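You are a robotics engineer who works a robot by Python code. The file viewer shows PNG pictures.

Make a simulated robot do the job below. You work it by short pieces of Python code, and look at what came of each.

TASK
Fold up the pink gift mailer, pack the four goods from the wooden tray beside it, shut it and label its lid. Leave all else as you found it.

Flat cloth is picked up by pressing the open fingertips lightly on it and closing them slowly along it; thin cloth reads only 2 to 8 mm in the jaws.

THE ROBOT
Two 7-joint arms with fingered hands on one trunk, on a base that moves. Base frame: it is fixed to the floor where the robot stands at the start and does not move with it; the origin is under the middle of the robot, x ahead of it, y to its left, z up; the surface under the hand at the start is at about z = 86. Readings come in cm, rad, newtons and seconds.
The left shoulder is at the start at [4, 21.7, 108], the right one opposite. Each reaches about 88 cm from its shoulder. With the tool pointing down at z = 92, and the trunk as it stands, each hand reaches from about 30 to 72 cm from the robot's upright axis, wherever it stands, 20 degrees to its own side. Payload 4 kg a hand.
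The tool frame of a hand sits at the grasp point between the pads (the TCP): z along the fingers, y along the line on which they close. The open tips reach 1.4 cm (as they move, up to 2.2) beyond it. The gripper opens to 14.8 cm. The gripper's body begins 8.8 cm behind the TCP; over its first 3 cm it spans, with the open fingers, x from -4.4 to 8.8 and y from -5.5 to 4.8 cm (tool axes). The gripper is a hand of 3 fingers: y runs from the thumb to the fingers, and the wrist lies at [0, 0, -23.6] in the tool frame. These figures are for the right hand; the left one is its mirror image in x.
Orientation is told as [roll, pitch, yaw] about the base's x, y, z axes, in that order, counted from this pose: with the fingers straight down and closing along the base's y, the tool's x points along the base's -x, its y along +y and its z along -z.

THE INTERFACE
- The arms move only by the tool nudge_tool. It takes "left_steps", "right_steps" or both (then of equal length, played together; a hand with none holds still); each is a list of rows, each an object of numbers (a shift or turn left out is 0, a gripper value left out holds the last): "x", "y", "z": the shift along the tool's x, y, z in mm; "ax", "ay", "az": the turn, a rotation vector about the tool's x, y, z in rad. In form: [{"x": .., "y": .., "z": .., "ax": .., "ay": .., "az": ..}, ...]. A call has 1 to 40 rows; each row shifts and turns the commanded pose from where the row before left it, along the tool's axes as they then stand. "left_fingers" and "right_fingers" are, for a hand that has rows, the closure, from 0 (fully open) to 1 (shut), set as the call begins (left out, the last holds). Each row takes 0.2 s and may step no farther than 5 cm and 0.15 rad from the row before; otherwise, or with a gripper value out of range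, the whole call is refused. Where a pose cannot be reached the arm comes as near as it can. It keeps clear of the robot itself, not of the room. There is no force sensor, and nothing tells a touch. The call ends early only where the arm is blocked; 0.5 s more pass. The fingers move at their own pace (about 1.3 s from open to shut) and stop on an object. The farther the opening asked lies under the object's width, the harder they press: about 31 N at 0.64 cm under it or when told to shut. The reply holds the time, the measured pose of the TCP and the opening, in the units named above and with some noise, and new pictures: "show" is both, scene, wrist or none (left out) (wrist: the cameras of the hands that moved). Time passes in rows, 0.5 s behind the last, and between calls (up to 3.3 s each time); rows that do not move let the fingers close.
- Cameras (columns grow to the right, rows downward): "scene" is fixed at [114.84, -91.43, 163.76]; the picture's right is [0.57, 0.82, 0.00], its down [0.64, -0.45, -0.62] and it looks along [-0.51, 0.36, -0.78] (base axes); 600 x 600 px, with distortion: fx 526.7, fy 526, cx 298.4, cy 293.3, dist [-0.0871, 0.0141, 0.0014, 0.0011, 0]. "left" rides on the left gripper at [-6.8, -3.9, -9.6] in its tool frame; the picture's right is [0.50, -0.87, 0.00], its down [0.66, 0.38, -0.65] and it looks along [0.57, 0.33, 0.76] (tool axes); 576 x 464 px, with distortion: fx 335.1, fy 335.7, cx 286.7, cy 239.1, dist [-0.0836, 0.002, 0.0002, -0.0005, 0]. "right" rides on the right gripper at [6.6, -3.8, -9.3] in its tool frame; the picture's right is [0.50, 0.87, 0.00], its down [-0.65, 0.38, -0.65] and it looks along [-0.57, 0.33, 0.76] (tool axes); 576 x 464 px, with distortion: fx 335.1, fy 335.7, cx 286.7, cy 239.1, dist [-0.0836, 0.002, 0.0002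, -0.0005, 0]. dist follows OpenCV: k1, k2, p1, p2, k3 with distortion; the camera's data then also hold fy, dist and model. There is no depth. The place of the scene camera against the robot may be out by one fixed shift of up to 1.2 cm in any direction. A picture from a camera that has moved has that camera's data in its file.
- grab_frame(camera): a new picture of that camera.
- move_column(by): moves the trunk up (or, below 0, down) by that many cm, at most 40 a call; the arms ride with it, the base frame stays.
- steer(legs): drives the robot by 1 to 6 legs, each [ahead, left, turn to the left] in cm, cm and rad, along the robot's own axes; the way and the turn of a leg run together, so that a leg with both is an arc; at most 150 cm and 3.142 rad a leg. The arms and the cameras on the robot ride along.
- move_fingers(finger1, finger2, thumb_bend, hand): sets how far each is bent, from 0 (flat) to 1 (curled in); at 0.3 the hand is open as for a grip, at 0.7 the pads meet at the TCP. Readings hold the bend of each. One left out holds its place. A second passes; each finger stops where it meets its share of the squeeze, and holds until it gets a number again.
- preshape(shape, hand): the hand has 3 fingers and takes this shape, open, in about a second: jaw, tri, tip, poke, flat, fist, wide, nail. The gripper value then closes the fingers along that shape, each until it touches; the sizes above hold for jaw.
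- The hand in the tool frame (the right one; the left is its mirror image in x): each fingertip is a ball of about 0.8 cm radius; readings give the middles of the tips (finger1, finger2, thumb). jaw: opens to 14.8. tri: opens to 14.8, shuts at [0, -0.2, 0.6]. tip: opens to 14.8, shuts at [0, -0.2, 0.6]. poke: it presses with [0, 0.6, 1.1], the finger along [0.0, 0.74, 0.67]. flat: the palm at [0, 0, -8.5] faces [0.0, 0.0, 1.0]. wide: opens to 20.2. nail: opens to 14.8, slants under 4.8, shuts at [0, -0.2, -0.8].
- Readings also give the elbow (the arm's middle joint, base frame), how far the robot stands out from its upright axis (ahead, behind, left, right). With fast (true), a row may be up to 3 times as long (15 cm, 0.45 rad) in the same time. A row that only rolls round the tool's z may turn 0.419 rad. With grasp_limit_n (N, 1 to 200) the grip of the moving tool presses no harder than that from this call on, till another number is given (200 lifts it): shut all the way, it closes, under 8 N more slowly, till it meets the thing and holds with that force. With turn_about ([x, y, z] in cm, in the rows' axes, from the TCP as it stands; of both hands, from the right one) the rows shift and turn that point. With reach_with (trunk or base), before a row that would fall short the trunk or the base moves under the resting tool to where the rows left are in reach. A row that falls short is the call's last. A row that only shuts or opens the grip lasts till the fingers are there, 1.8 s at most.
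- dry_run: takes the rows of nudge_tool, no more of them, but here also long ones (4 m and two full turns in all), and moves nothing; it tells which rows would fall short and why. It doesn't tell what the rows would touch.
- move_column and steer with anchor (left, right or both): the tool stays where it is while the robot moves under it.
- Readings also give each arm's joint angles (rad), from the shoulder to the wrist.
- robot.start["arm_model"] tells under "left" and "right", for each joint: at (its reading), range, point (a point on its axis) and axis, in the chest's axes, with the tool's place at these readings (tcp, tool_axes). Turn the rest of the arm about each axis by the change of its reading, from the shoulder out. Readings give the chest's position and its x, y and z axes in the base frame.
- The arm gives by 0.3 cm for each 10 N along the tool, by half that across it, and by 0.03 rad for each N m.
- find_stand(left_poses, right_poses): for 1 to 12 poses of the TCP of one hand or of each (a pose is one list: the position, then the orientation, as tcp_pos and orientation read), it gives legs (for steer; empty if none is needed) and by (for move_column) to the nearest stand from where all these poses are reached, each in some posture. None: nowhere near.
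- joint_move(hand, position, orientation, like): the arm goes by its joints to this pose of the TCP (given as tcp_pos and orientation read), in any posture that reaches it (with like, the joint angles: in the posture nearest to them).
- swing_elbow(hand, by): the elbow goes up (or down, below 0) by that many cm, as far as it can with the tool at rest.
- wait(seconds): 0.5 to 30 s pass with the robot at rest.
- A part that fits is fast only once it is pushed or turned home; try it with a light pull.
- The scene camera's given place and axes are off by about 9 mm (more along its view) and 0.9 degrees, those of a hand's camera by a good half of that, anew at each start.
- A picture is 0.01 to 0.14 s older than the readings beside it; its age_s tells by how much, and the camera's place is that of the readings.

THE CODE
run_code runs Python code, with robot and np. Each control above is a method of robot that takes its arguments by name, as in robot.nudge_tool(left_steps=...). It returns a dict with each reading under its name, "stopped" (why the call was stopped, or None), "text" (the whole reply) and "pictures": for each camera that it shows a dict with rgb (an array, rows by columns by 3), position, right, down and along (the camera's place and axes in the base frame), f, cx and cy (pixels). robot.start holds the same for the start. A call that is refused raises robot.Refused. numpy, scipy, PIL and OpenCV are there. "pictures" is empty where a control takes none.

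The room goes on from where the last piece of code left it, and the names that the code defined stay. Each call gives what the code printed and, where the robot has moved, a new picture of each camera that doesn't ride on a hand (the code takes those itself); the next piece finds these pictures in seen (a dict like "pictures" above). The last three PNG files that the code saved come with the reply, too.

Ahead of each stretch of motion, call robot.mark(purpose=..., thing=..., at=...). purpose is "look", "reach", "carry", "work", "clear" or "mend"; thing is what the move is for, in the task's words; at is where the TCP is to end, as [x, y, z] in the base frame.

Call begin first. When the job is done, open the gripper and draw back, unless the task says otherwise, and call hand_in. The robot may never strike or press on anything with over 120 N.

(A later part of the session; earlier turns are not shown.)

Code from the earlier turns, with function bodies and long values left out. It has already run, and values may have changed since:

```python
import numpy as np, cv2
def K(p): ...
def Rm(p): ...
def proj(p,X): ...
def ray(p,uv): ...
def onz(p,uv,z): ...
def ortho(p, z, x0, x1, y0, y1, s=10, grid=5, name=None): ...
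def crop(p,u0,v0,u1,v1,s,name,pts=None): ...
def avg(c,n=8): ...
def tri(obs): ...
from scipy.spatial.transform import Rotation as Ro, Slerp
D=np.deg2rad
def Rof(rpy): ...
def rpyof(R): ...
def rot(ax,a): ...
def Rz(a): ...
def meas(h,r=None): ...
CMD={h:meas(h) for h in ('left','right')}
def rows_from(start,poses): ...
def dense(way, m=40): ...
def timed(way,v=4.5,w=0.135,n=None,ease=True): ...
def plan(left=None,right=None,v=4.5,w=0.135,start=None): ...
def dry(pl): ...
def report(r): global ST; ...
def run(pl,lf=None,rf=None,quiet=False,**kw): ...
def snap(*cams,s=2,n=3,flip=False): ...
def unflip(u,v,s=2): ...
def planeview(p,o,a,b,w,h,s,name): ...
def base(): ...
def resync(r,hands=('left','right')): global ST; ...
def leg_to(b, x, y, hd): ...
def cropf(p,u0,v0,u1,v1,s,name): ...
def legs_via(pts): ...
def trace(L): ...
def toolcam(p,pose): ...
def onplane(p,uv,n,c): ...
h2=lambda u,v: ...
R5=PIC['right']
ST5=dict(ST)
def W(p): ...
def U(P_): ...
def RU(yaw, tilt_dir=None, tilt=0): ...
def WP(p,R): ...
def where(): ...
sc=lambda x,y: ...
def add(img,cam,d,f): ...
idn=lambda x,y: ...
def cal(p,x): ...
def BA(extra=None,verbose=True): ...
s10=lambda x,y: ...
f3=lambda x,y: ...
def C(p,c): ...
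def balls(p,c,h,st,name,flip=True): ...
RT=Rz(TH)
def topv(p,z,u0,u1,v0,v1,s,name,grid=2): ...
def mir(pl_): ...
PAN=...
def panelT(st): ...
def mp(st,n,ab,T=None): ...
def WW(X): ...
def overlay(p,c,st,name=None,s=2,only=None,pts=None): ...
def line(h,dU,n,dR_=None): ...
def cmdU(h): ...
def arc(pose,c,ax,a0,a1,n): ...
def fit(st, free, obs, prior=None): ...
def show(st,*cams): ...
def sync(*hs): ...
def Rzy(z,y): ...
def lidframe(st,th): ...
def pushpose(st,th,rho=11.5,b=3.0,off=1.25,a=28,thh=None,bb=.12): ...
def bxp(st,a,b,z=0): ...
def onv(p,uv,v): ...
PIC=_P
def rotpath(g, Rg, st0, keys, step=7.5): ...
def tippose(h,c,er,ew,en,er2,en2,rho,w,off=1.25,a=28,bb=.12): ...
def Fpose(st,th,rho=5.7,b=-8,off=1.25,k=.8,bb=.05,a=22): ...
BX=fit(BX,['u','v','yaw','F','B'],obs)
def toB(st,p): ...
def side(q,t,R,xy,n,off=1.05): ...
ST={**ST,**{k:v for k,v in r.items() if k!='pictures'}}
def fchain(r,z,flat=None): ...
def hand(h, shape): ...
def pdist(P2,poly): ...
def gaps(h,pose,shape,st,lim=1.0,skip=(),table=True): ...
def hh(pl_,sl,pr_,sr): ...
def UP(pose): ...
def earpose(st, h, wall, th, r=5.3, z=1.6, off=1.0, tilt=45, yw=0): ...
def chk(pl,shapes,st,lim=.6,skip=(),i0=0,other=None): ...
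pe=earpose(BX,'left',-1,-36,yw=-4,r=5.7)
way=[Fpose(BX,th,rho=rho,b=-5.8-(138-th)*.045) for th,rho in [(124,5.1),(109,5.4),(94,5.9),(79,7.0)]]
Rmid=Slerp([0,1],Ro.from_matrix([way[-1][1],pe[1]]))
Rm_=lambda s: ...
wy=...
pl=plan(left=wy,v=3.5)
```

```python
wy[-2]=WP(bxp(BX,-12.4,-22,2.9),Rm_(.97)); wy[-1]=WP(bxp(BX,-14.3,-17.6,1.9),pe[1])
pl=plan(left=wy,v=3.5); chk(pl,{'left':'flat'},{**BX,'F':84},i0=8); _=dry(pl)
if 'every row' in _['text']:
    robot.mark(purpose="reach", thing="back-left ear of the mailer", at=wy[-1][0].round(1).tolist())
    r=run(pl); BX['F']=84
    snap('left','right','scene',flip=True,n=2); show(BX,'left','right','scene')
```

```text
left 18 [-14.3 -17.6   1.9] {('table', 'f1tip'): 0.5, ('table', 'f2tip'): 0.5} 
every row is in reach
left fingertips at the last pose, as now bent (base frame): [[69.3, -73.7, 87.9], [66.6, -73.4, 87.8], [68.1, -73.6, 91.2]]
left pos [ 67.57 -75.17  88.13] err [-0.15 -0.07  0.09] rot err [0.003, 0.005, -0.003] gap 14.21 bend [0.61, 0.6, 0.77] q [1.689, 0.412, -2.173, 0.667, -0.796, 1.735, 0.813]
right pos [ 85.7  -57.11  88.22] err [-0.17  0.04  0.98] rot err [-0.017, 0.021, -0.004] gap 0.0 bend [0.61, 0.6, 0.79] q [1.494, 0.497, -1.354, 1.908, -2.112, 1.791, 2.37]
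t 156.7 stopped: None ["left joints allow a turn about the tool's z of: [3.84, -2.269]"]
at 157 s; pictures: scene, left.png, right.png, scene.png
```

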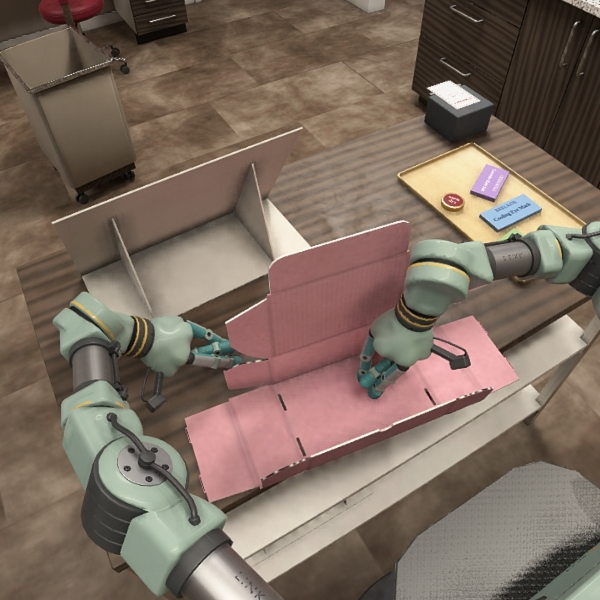

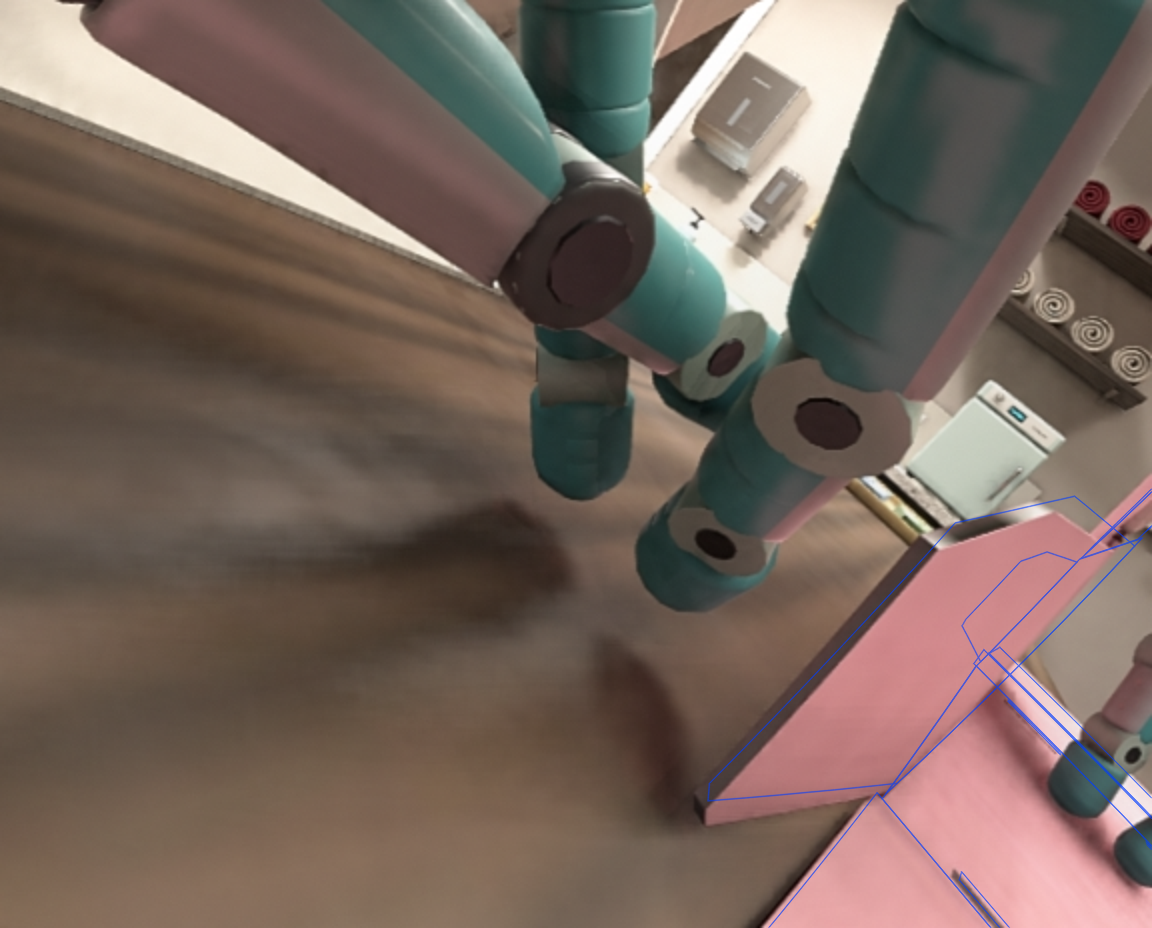

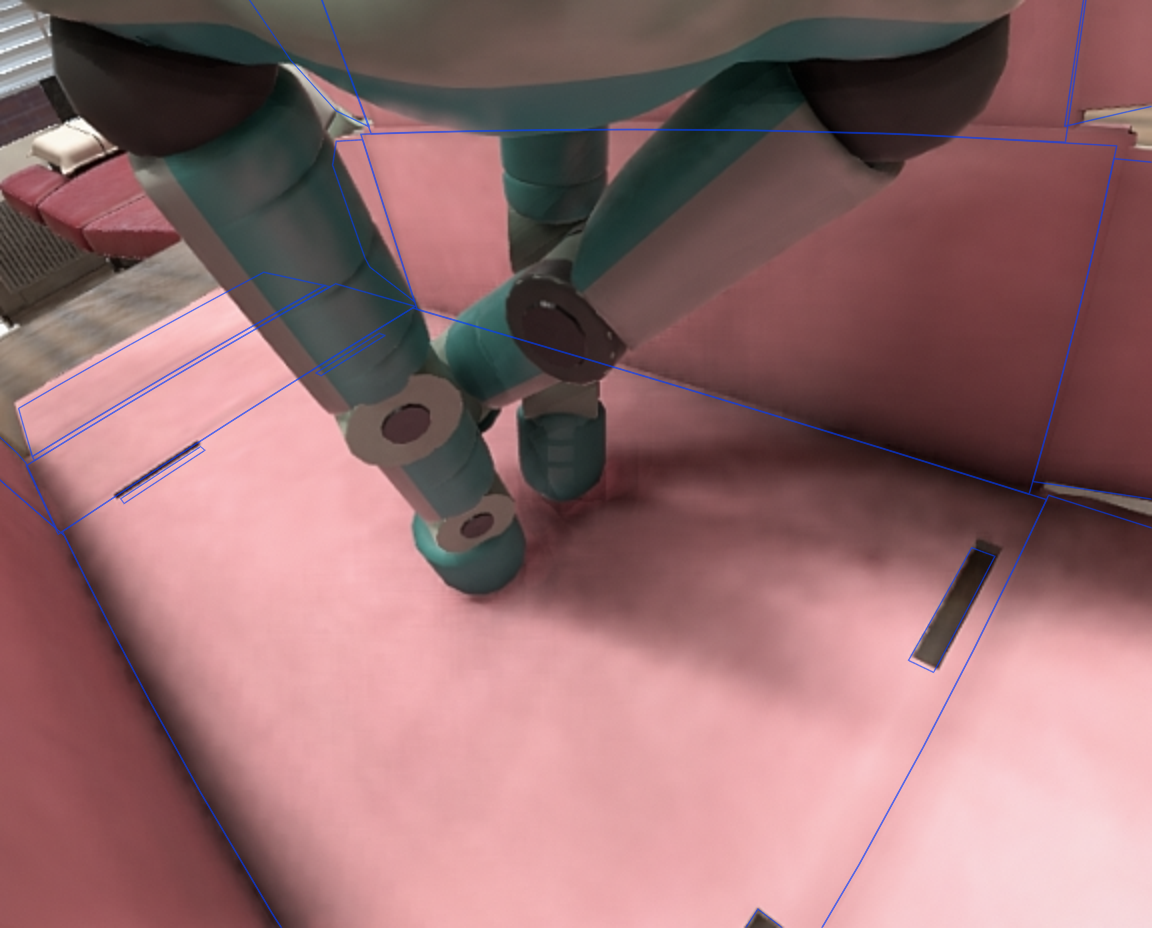

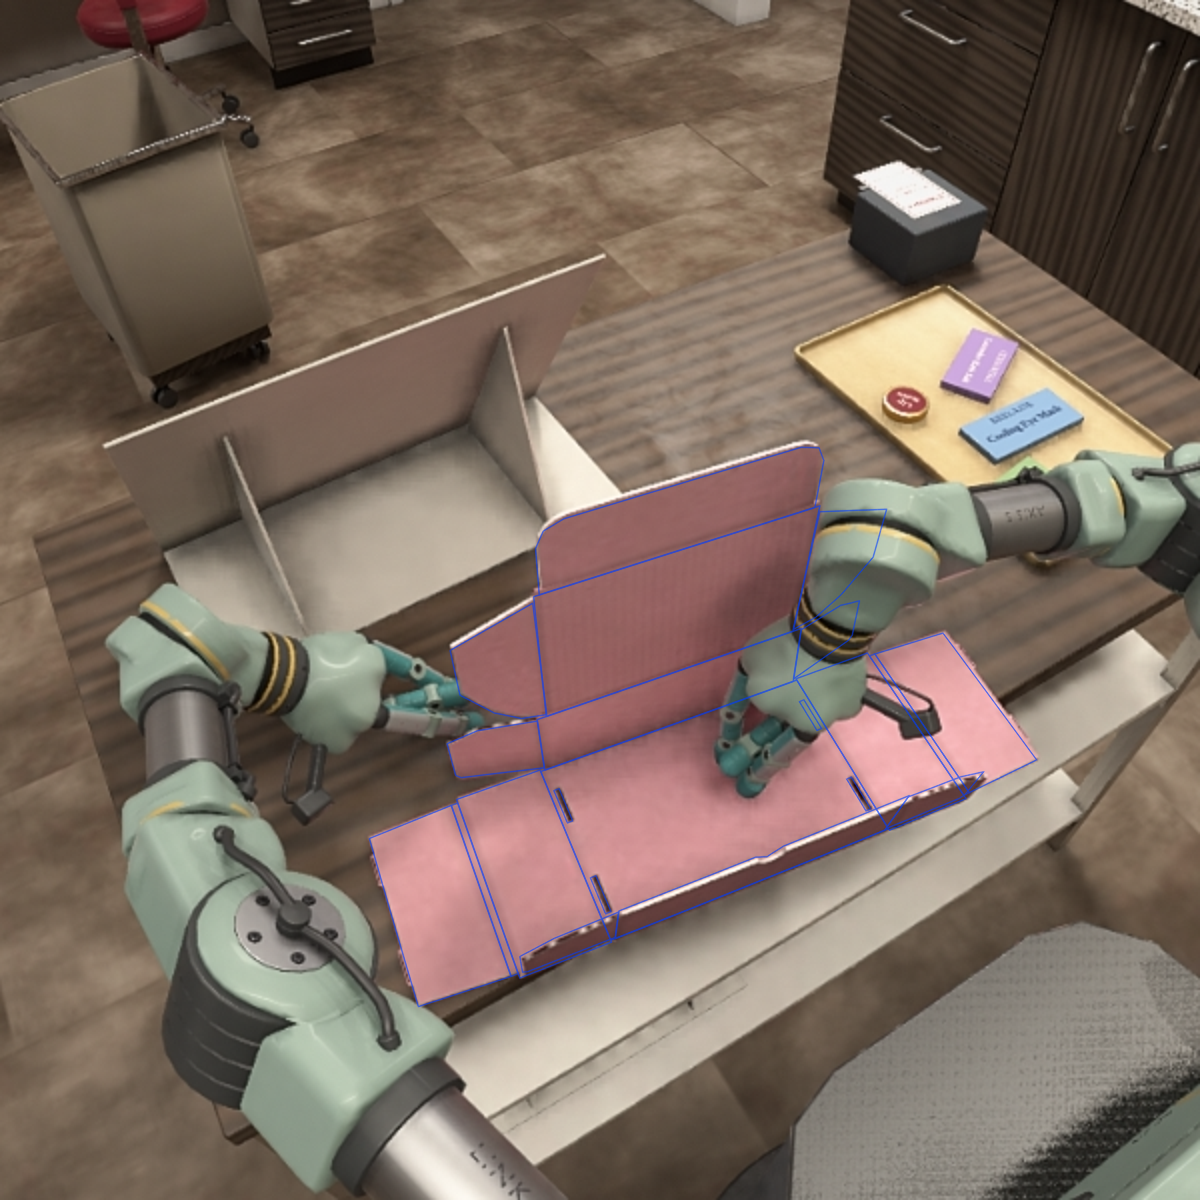

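```python
def earpose2(st,h,wall,th,**kw):
    p,R=earpose(st,h,wall,th,**kw); s=-1 if h=='left' else 1; n='e'+('F' if wall>0 else 'B')+('M' if s<0 else 'P')
    en=Rz(D(st['yaw']))@[-wall*np.cos(D(th)),-s*np.sin(D(th)),0]; p=p-2.5*en
    for k in range(12):
        g=min([v for kk,v in gaps(h,(p,R),'flat',{**st,n:th},5,table=False).items() if kk[0]==n]); p=p+en*(g+.08)*.8
    return p,R
def turned(st,c,da):
    s=dict(st); d=Rz(D(da))@(np.array([st['u'],st['v'],0])-c)+c; s['u'],s['v']=float(d[0]),float(d[1]); s['yaw']=st['yaw']+da; return s
p,R=meas('right'); piv=U(p+np.array(ST['right_fingertips'])[:2].mean(0)@R.T); piv[2]=0; print(piv)
wy=[WP(*earpose2(BX,'left',-1,-17,r=6.0,yw=-4))]+[WP(*earpose2(turned(BX,piv,da),'left',-1,th,r=6.0,yw=-4-da*.9)) for da,th in [(3,-3),(6.5,0),(10,1)]]
print([toB(BX,U(w_[0]))[0].round(1) for w_ in wy])
pl=plan(left=wy,v=1.0); n=len(pl['left']); print(n)
up=line('right',[0,0,.68],2); pl['right']=up+[up[-1]]*(n-2)
_=dry(pl)
if 'every row' in _['text']:
    robot.mark(purpose="work", thing="mailer blank (square it to the table edge by its back-left ear)", at=wy[-1][0].round(1).tolist())
    r=run(pl); B1=turned(BX,piv,10); B1['eBM']=1
    snap('left','right','scene',flip=True,n=2); show(B1,'left','right','scene')
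```

```text
[-13.21  -3.08   0.  ]
[array([-13.4, -18.1,   1.9]), array([-10.2, -19.4,   1.9]), array([ -8.4, -19.9,   1.9]), array([ -6.9, -20.2,   1.9])]
9
every row is in reach
left fingertips at the last pose, as now bent (base frame): [[75.9, -78.0, 87.9], [73.3, -77.4, 87.5], [74.7, -77.9, 91.2]]
right fingertips at the last pose, as now bent (base frame): [[86.9, -58.6, 86.8], [84.2, -58.2, 86.8], [85.8, -60.0, 89.9]]
left pos [ 74.17 -79.54  88.04] err [-0.17 -0.15  0.02] rot err [0.004, 0.004, 0.002] gap 0.03 bend [0.63, 0.6, 0.77] q [1.819, 0.71, -2.178, 1.222, -0.787, 1.414, 1.04]
right pos [ 85.91 -57.13  88.38] err [0.04 0.02 0.46] rot err [-0.007, 0.011, -0.004] gap 0.0 bend [0.61, 0.6, 0.79] q [1.501, 0.492, -1.356, 1.904, -2.105, 1.801, 2.37]
t 159.2 stopped: None ["left joints allow a turn about the tool's z of: [4.189, -2.094]", "right joints allow a turn about the tool's z of: [1.047, -5.411]"]
at 160 s; pictures: scene, left.png, right.png, scene.png
```

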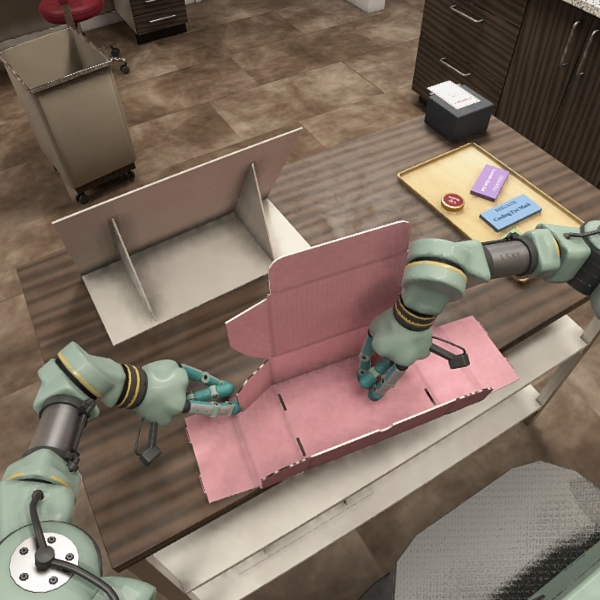

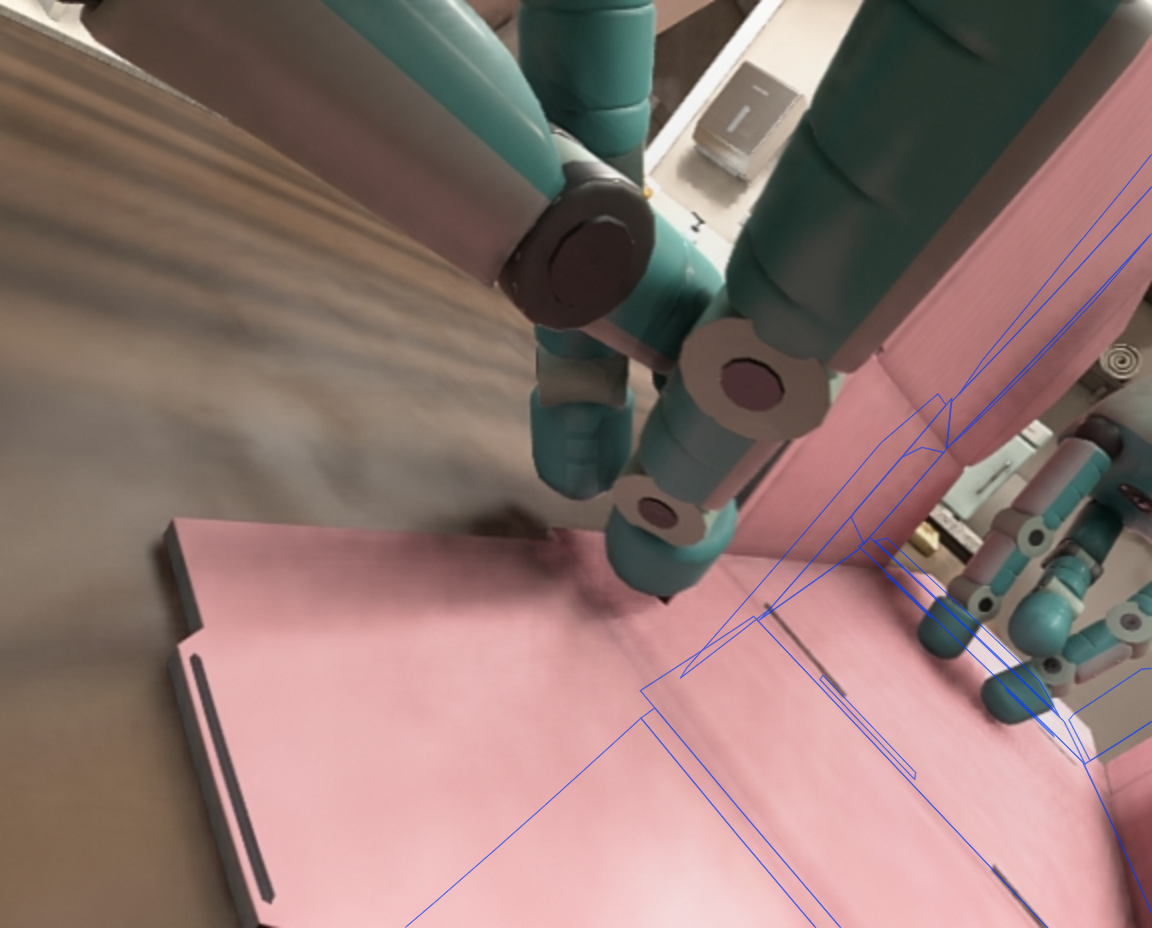

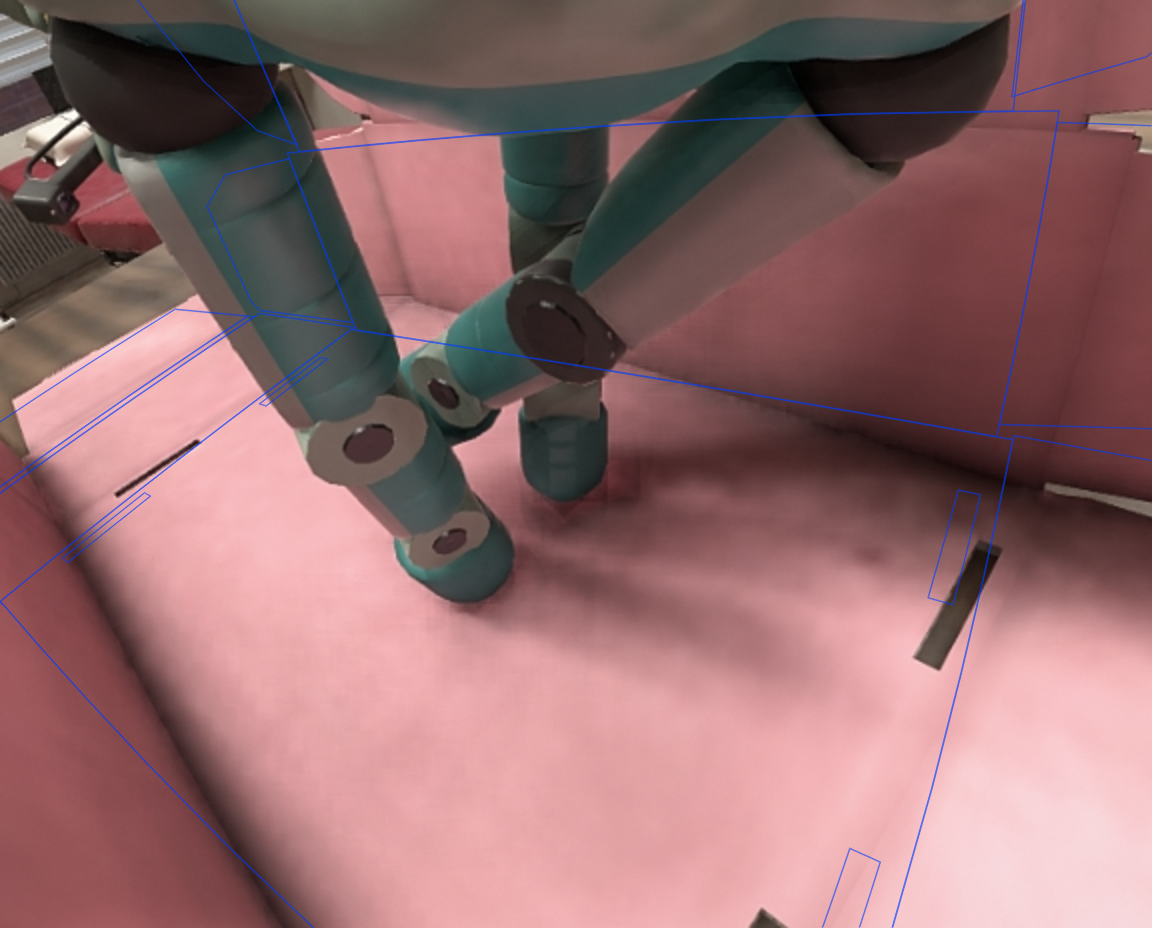

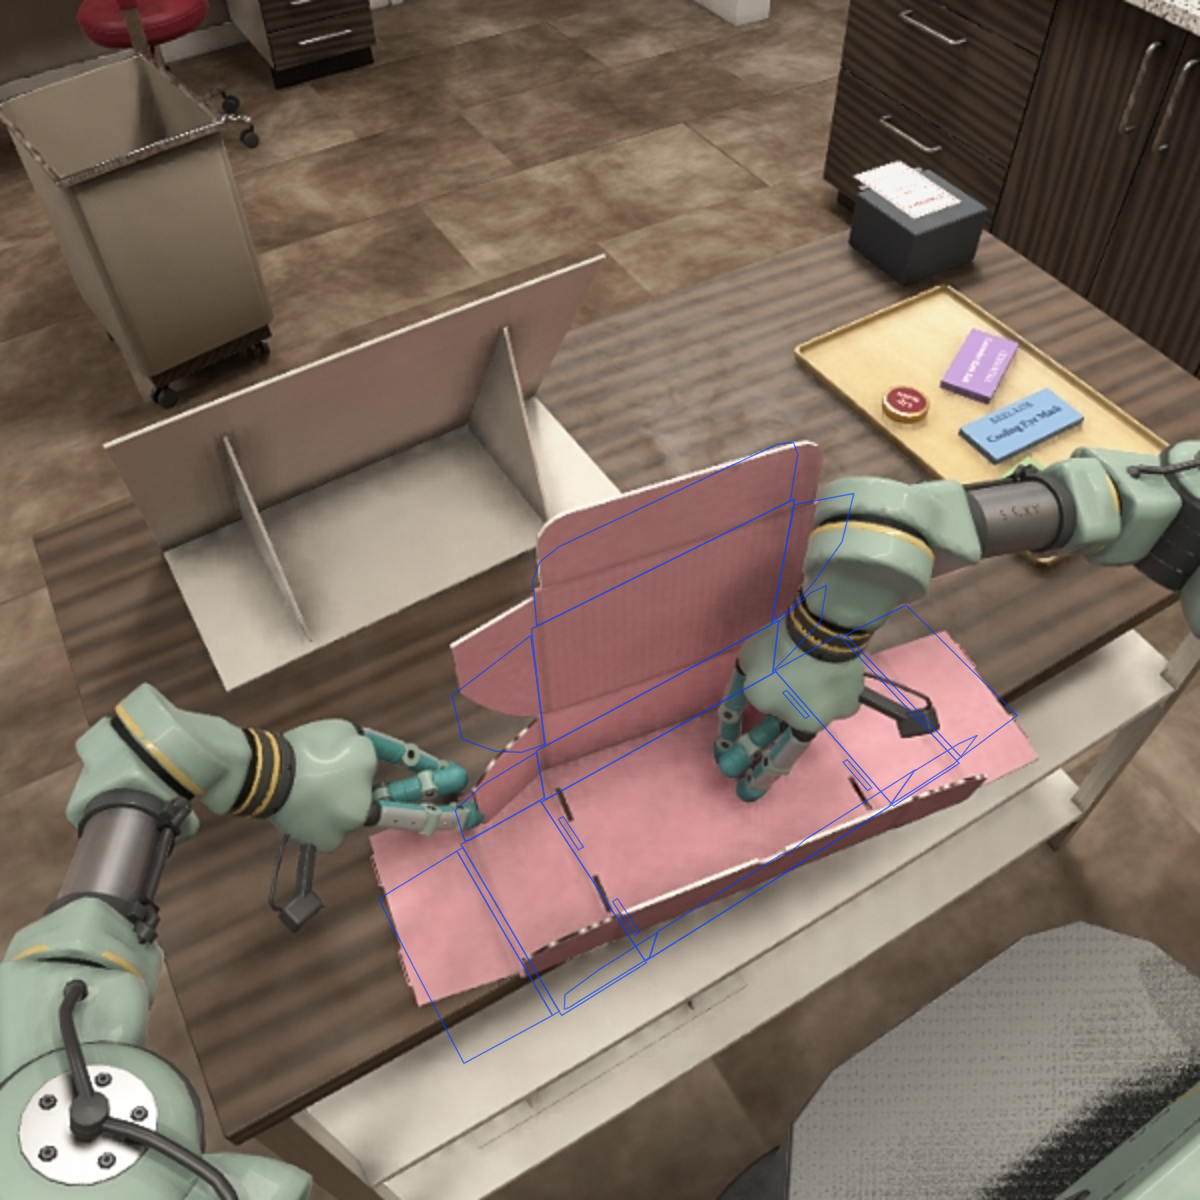

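```python
BX=fit({**BX,'eBM':25},['eBM'],[('left','eBM',(-8.4,-18.75),(665,602)),('scene','eBM',(-13.0,-18.75),(478,790))]); 
crop(PIC['scene'],200,340,300,440,9,'a.png'); show(BX,'left')
print(gaps('left',UP(meas('left')),'flat',BX)); p,R=meas('left'); print(toB(BX,U(p+np.array(ST['left_fingertips'])@R.T)))
```

```text
{'eBM': (22.32, 1.26)}
res [3.2 4.8]
{('eBM', 'f1dist'): -0.05, ('eBM', 'f1tip'): -0.45, ('eBM', 'thdist'): 0.98, ('eBM', 'thtip'): 0.64, ('oM', 'f1dist'): 0.89, ('oM', 'f1tip'): 0.32, ('oM', 'f2tip'): 0.5, ('sM', 'f1dist'): 0.89, ('sM', 'f1tip'): 0.35, ('sM', 'f2tip'): 0.73, ('iM', 'f1dist'): 0.94, ('iM', 'f1tip'): 0.54, ('iM', 'f2tip'): 0.93, ('table', 'f1tip'): 0.5, ('table', 'f2tip'): 0.51}
[[ -6.15 -18.8    1.55]
 [ -8.38 -18.62   1.37]
 [ -6.82 -18.74   5.15]]
at 160 s; pictures: a.png, left.png
```

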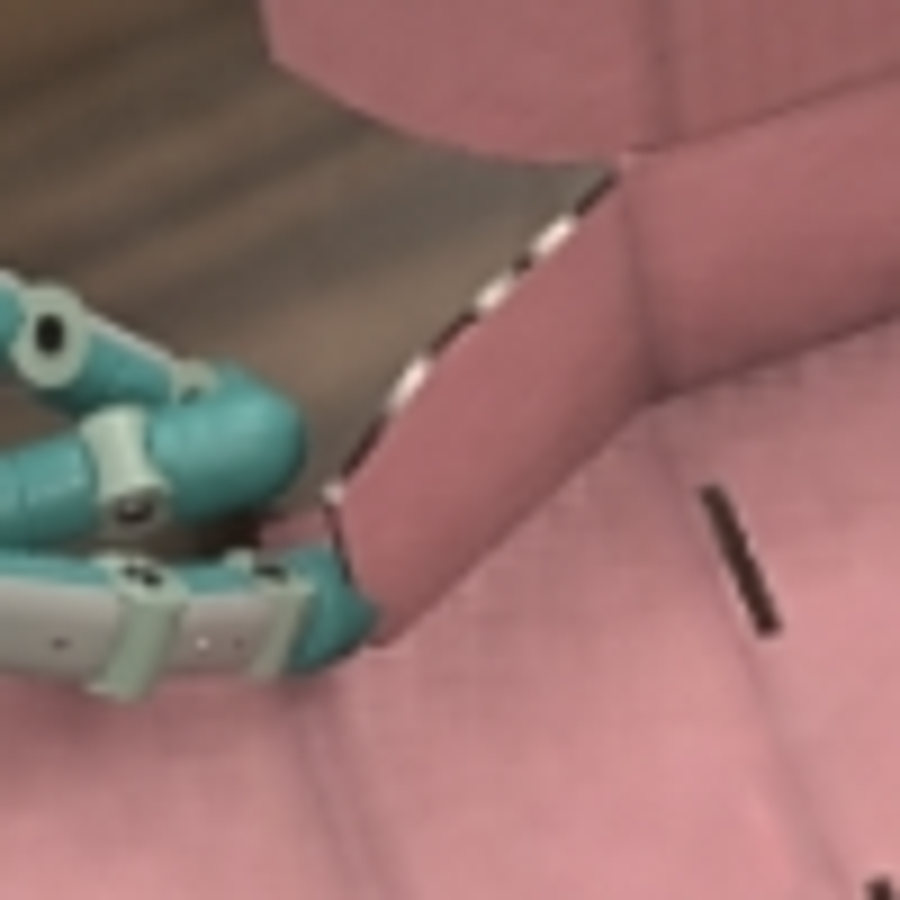

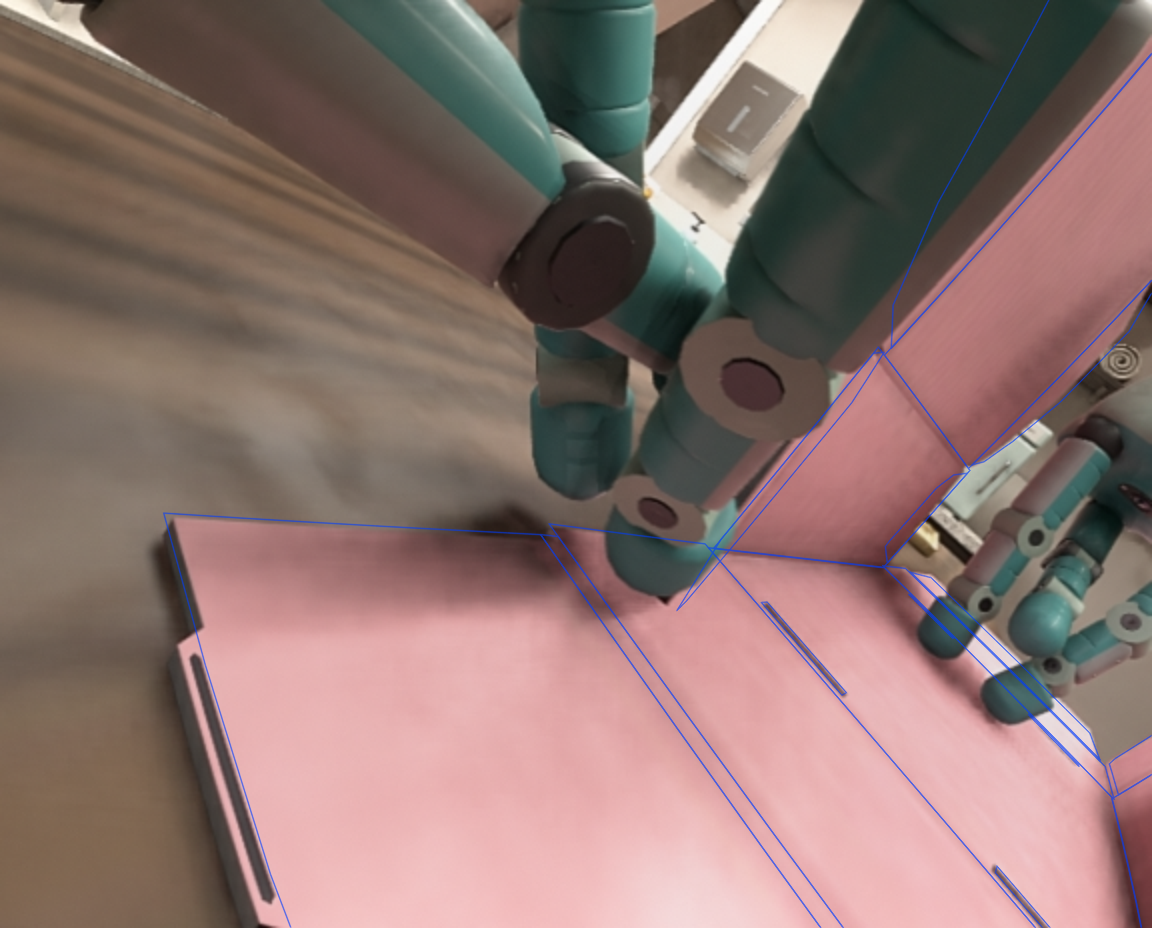

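```python
d=Rz(D(BX['yaw']))@[-np.sin(D(24)),np.cos(D(24)),0]*1.0
l=line('left',d,2); u_=line('right',[0,0,.6],8)
pl={'left':l+[l[-1]]*8,'right':[CMD['right']]+u_+[u_[-1]]}
r=run(pl)
snap('left','right','scene',flip=True,n=2); show(B1,'left','right','scene')
```

```text
left pos [ 74.04 -78.44  87.9 ] err [-0.12 -0.03 -0.12] rot err [0.004, 0.004, 0.002] gap 14.21 bend [0.61, 0.6, 0.77] q [1.815, 0.696, -2.171, 1.229, -0.782, 1.395, 1.061]
right pos [ 85.99 -57.09  88.5 ] err [ 0.12  0.06 -0.02] rot err [-0.002, 0.002, -0.004] gap 0.0 bend [0.61, 0.61, 0.79] q [1.508, 0.489, -1.358, 1.897, -2.096, 1.812, 2.365]
t 162.9 stopped: None ["left joints allow a turn about the tool's z of: [4.189, -2.094]", "right joints allow a turn about the tool's z of: [1.222, -5.411]"]
at 163 s; pictures: scene, left.png, right.png, scene.png
```

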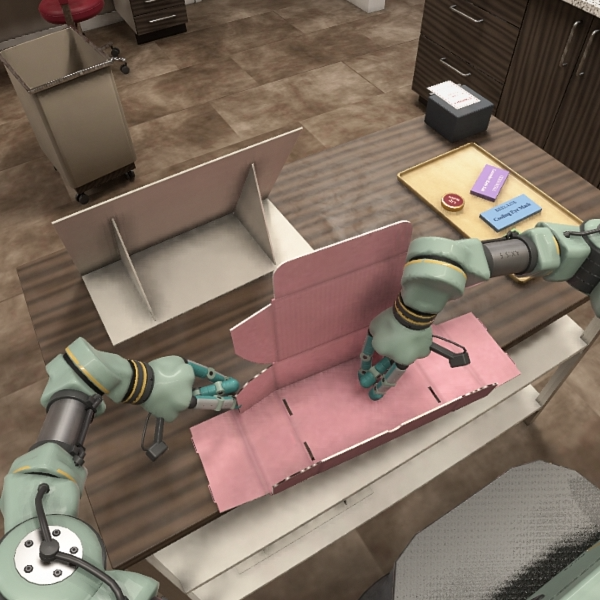

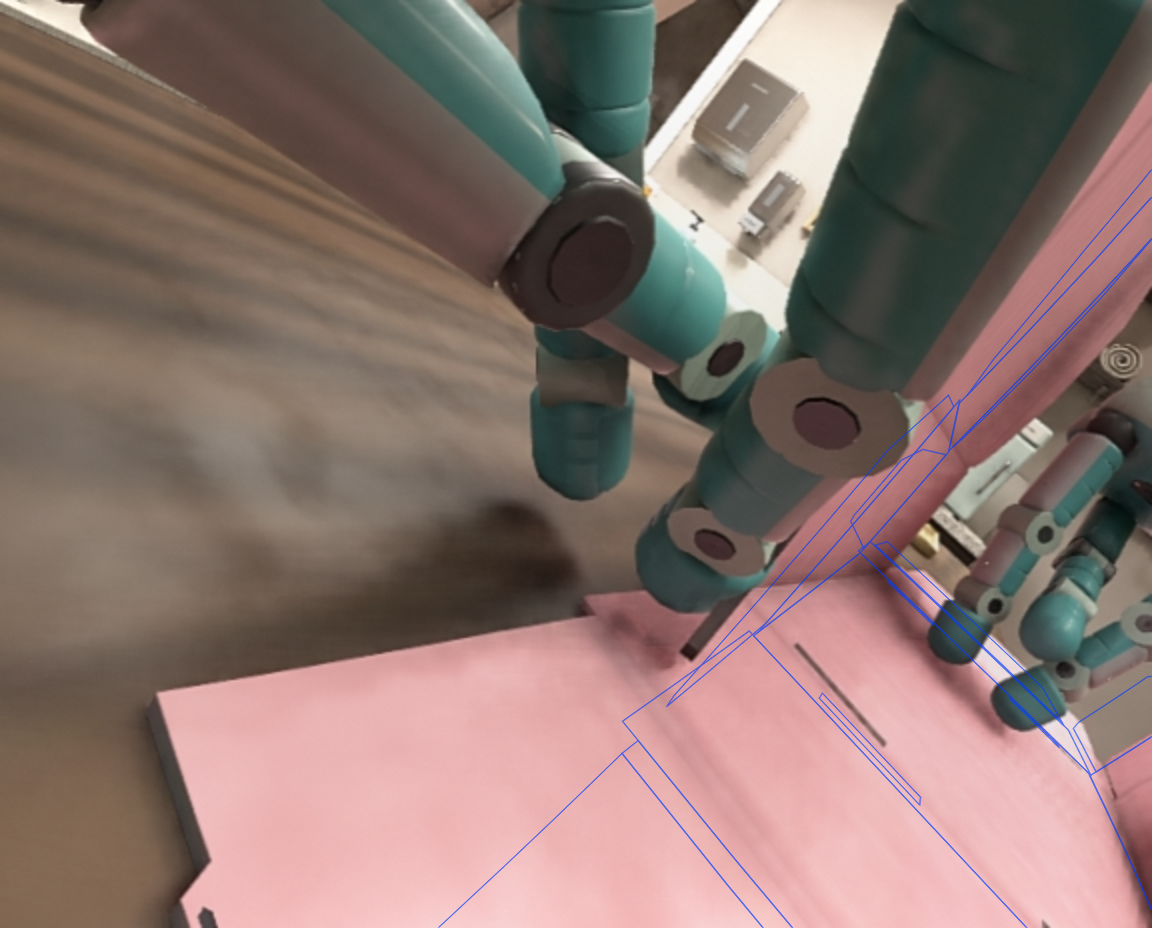

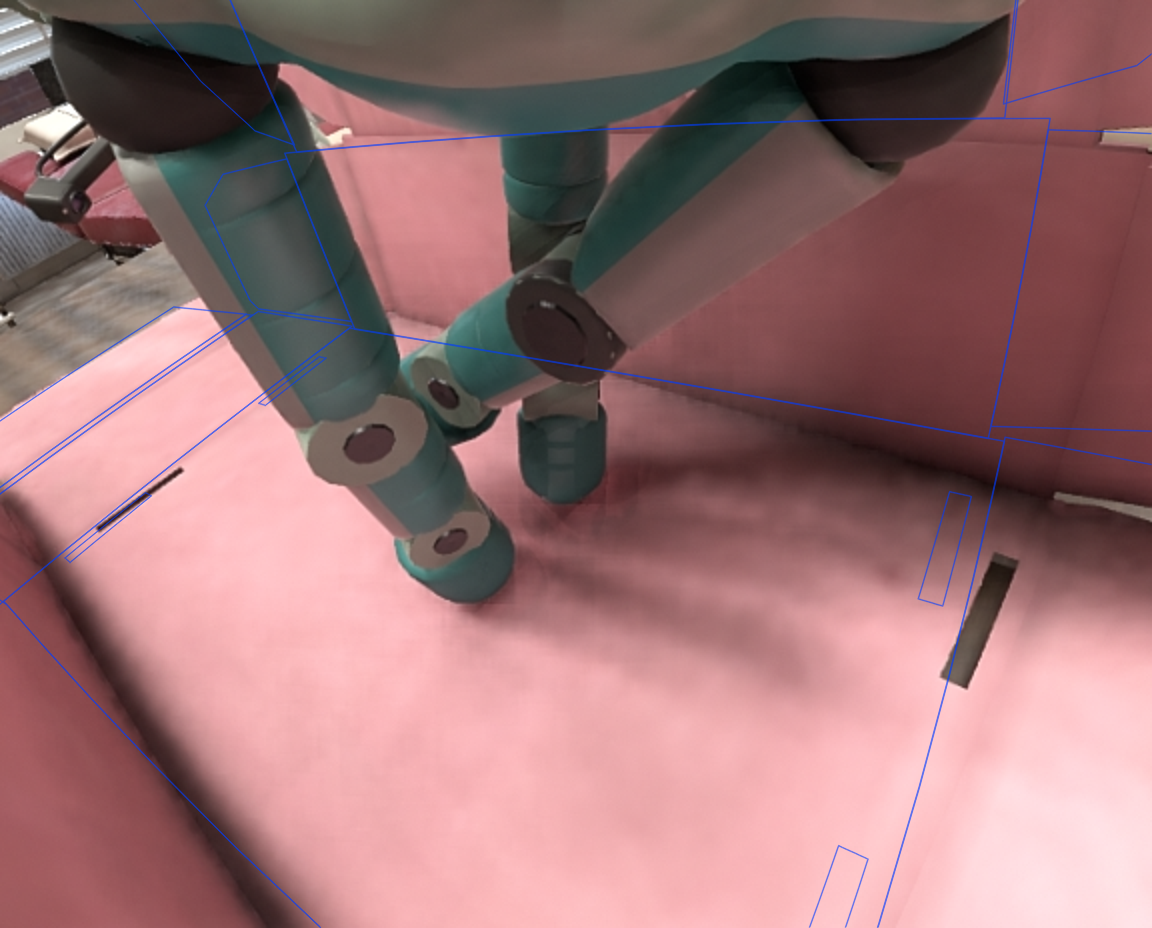

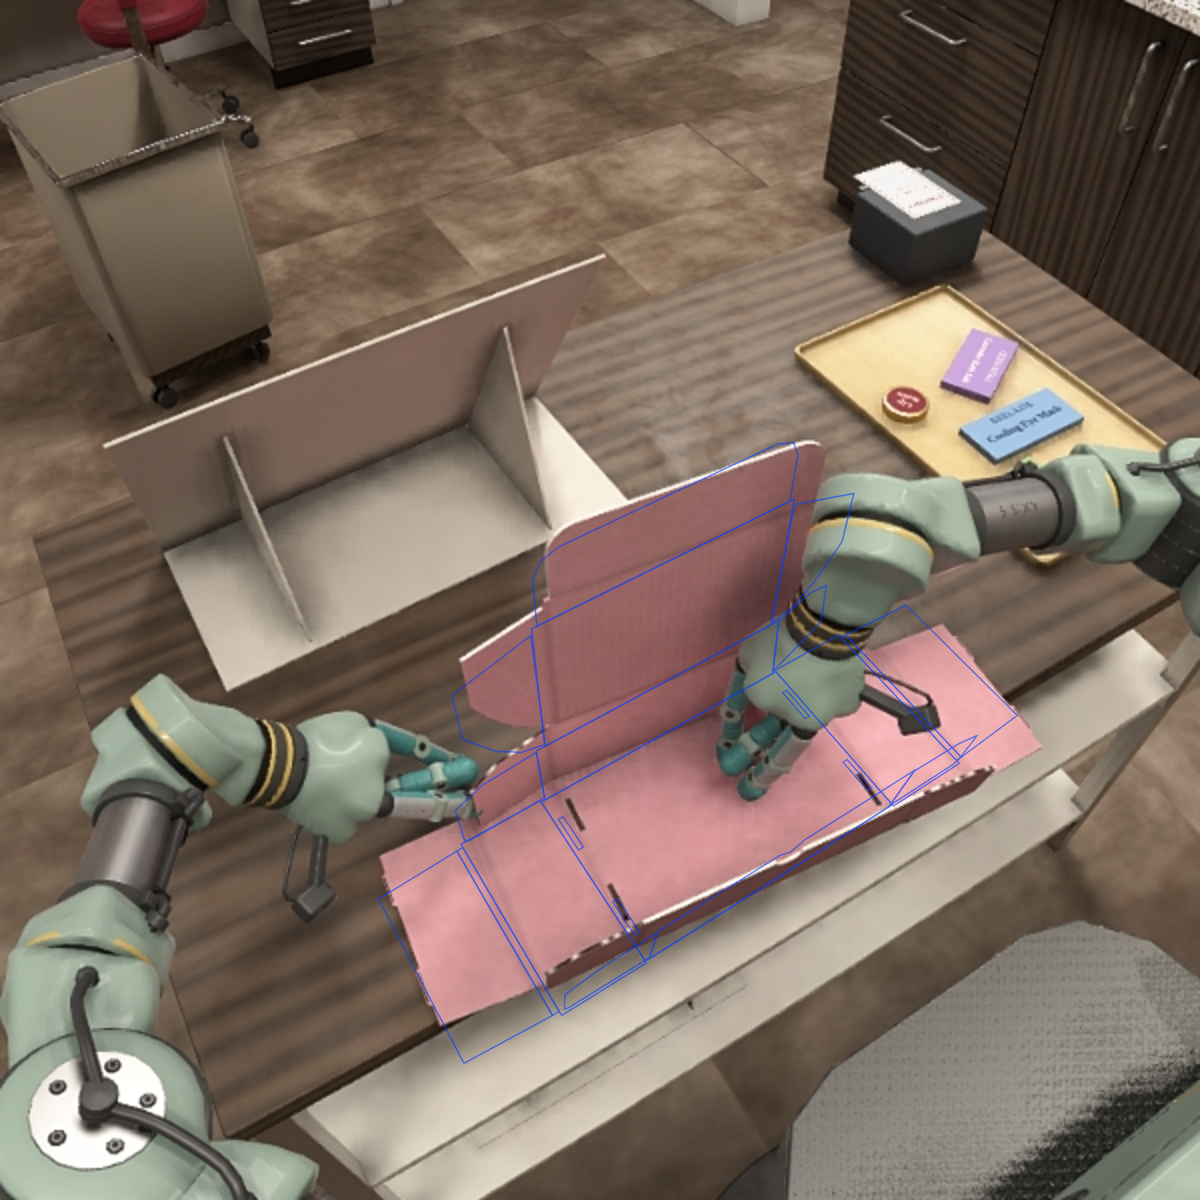

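```python
B0=dict(BX)
obs=[('scene','iM',(-7.08,-26.53),(380,856)),('scene','iM',(7.08,-26.53),(440,1024)),('scene','iP',(-7.08,26.53),(942,624)),('scene','iP',(7.08,26.53),(1041,746)),
('right','base',(-5.6,11.2),(1006,558)),('right','base',(-2.5,11.2),(954,683)),('right','base',(-7.65,11.85),(1057,497)),('right','base',(2.5,-11.2),(182,469)),('right','base',(5.6,-11.2),(97,529)),
('left','base',(-5.6,-11.2),(797,646)),('left','base',(-2.5,-11.2),(885,745)),('left','oM',(-7.8,-19.05),(585,596)),('left','iM',(-7.08,-26.53),(160,693)),('left','eBM',(-8.4,-18.75),(690,655)),
('scene','lid',(-29.75,-10.75),(546,606)),('scene','B',(-14.8,-11.5),(546,729)),('scene','F',(13.8,0),(790,860))]
BX=fit(BX,['u','v','yaw','eBM','B','lid','F'],obs); show(BX,'scene')
p,R=meas('left'); print(toB(BX,U(p+np.array(ST['left_fingertips'])@R.T)))
for b in (-22,-19,19,22): print(b,'overhang',round(-18.3-bxp(BX,7.6,b)[0],2))
```

```text
{'u': (-14.55, 0.04), 'v': (-0.89, 0.04), 'yaw': (174.49, 0.14), 'eBM': (14.55, 1.48), 'B': (86.58, 1.73), 'lid': (3.3, 2.64), 'F': (80.36, 1.83)}
res [0.4 0.7 0.6 0.2 0.3 0.3 1.7 0.8 1.2 0.4 0.4 0.3 0.5 1.3 0.8 0.5 1.1]
[[ -7.43 -17.89   1.5 ]
 [-10.21 -17.86   1.23]
 [ -8.67 -18.07   5.01]]
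-22 overhang 1.7
-19 overhang 1.99
19 overhang 5.64
22 overhang 5.93
at 163 s; pictures: scene.png
```

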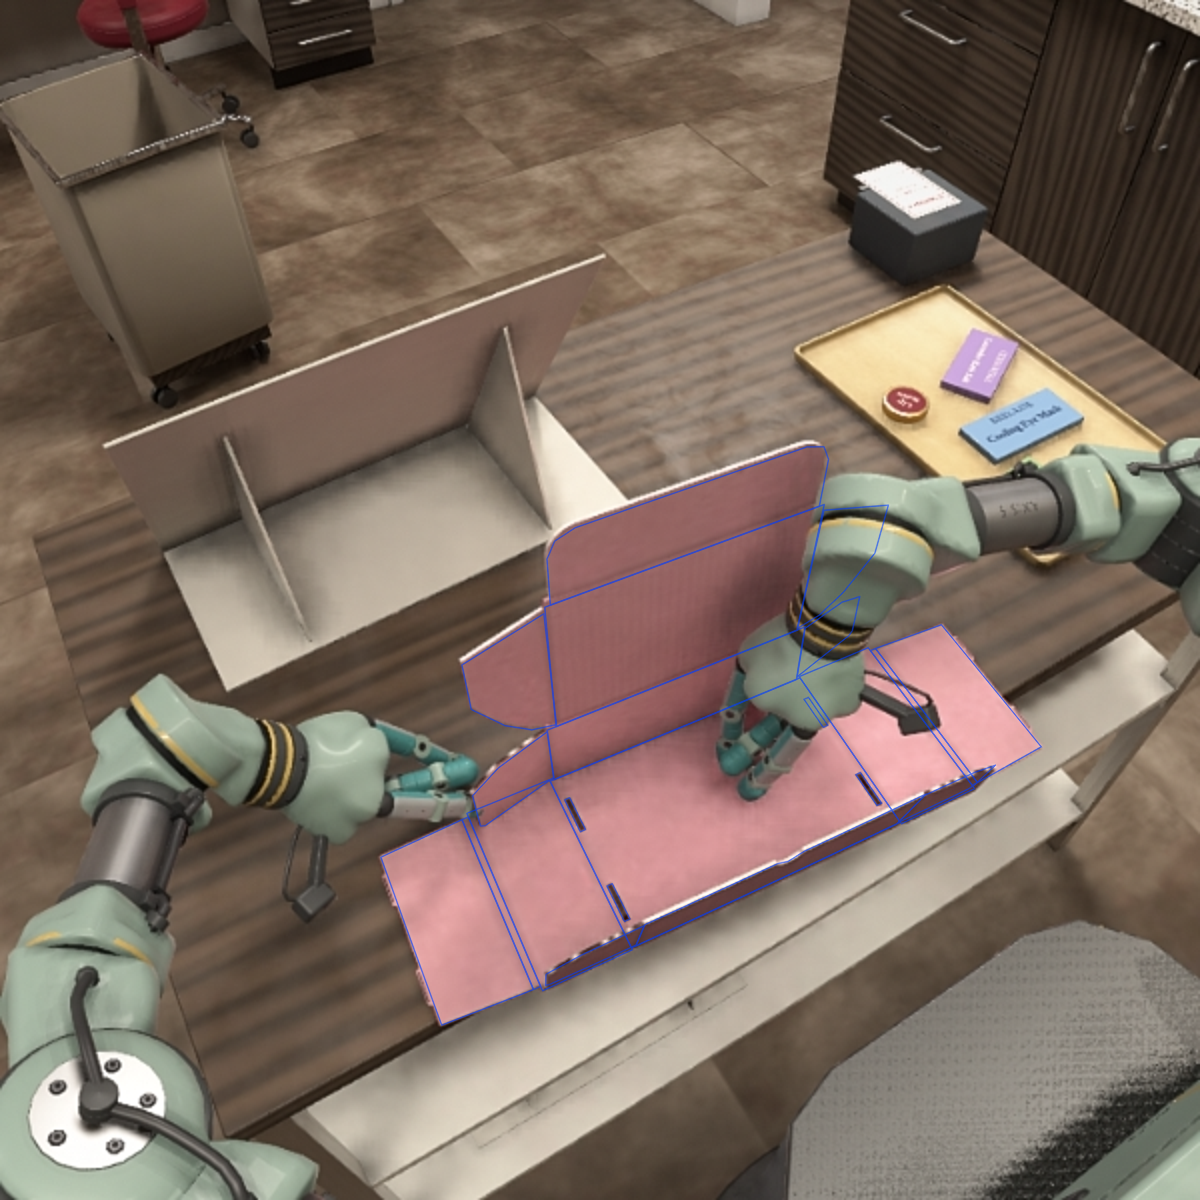

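```python
B1={**BX,'u':-14.95,'v':-1.1,'yaw':176.8}
Rh=RU(B1['yaw']-90); ph=bxp(B1,0.1,4.5,3.9)
print(gaps('right',(ph,Rh),(4.8,4.8,4.8),B1,1.5), gaps('right',(ph-[0,0,2.2],Rh),(4.8,4.8,4.8),B1,1.5))
p0,R0_=cmdU('right')
pl=plan(right=[WP((p0+ph)/2+[0,0,.6],Slerp([0,1],Ro.from_matrix([R0_,Rh]))([.4]).as_matrix()[0]),WP(ph,Rh)],w=.145); n=len(pl['right'])
l=line('left',Rz(D(BX['yaw']))@[1.15,.15,0],n-3); pl['left']=[CMD['left']]*3+l
chk({'right':pl['right']},{'right':'flat'},B1,1.0); _=dry(pl)
if 'every row' in _['text']:
    robot.mark(purpose="reach", thing="floor of the mailer (wider hold)", at=W(ph).round(1).tolist())
    r=run(pl)
    r=robot.move_fingers(finger1=.485,finger2=.485,thumb_bend=.485,hand='right'); report(r); print(ST['right_fingertips'])
    snap('left','right','scene',flip=True,n=2); show(B1,'left','right','scene')
```

```text
{('B', 'thmid'): 1.23, ('lid', 'thprox'): 1.27, ('lid', 'thmid'): 0.58} {('base', 'f1dist'): 0.55, ('base', 'f1tip'): -0.11, ('base', 'f2dist'): 0.55, ('base', 'f2tip'): -0.11, ('base', 'thdist'): 0.55, ('base', 'thtip'): -0.11, ('B', 'thprox'): 1.31, ('B', 'thmid'): 0.54, ('lid', 'thprox'): 1.27, ('lid', 'thmid'): 0.64, ('table', 'f1dist'): 0.72, ('table', 'f1tip'): 0.07, ('table', 'f2dist'): 0.72, ('table', 'f2tip'): 0.07, ('table', 'thdist'): 0.72, ('table', 'thtip'): 0.07}
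right 0 [-1.4  3.3  2.6] {('base', 'f1dist'): 0.87, ('base', 'f1tip'): 0.18, ('base', 'f2dist'): 0.94, ('base', 'f2tip'): 0.25, ('table', 'f1tip'): 0.35, ('table', 'f2tip'): 0.42} 
right 1 [-1.2  3.5  3. ] {('base', 'f1tip'): 0.54, ('base', 'f2tip'): 0.66, ('table', 'f1tip'): 0.72, ('table', 'f2tip'): 0.83} 
right 2 [-1.   3.6  3.4] {('base', 'f1tip'): 0.86} 
every row is in reach
left fingertips at the last pose, as now bent (base frame): [[77.0, -77.0, 87.8], [74.3, -76.5, 87.5], [75.7, -76.9, 91.2]]
right fingertips at the last pose, as now bent (base frame): [[89.0, -55.0, 88.6], [88.2, -57.7, 88.7], [90.9, -56.6, 91.2]]
left pos [ 75.19 -78.4   88.01] err [-0.13  0.08 -0.01] rot err [0.004, 0.004, 0.002] gap 14.21 bend [0.61, 0.6, 0.77] q [1.831, 0.728, -2.173, 1.302, -0.784, 1.351, 1.1]
right pos [ 87.69 -56.08  90.09] err [0.03 0.08 0.05] rot err [0.001, -0.002, -0.005] gap 0.0 bend [0.61, 0.61, 0.79] q [1.782, 0.375, -1.646, 1.878, -1.963, 1.833, 0.981]
t 165.8 stopped: None ["left joints allow a turn about the tool's z of: [4.189, -2.094]", "right joints allow a turn about the tool's z of: [2.618, -4.014]"]
left pos [ 75.2  -78.39  88.02] err [-0.12  0.09 -0.  ] rot err [0.004, 0.004, 0.002] gap 14.21 bend [0.61, 0.6, 0.77] q [1.831, 0.728, -2.173, 1.302, -0.784, 1.351, 1.1]
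right pos [ 87.69 -56.08  90.1 ] err [0.03 0.08 0.06] rot err [0.001, -0.0, -0.005] gap 4.56 bend [0.47, 0.47, 0.69] q [1.782, 0.375, -1.648, 1.878, -1.963, 1.833, 0.981]
t 167.1 stopped: None []
[[4.33, 2.45, 0.99], [-4.24, 2.46, 0.83], [-0.06, -1.78, 1.05]]
at 167 s; pictures: scene, left.png, right.png, scene.png
```

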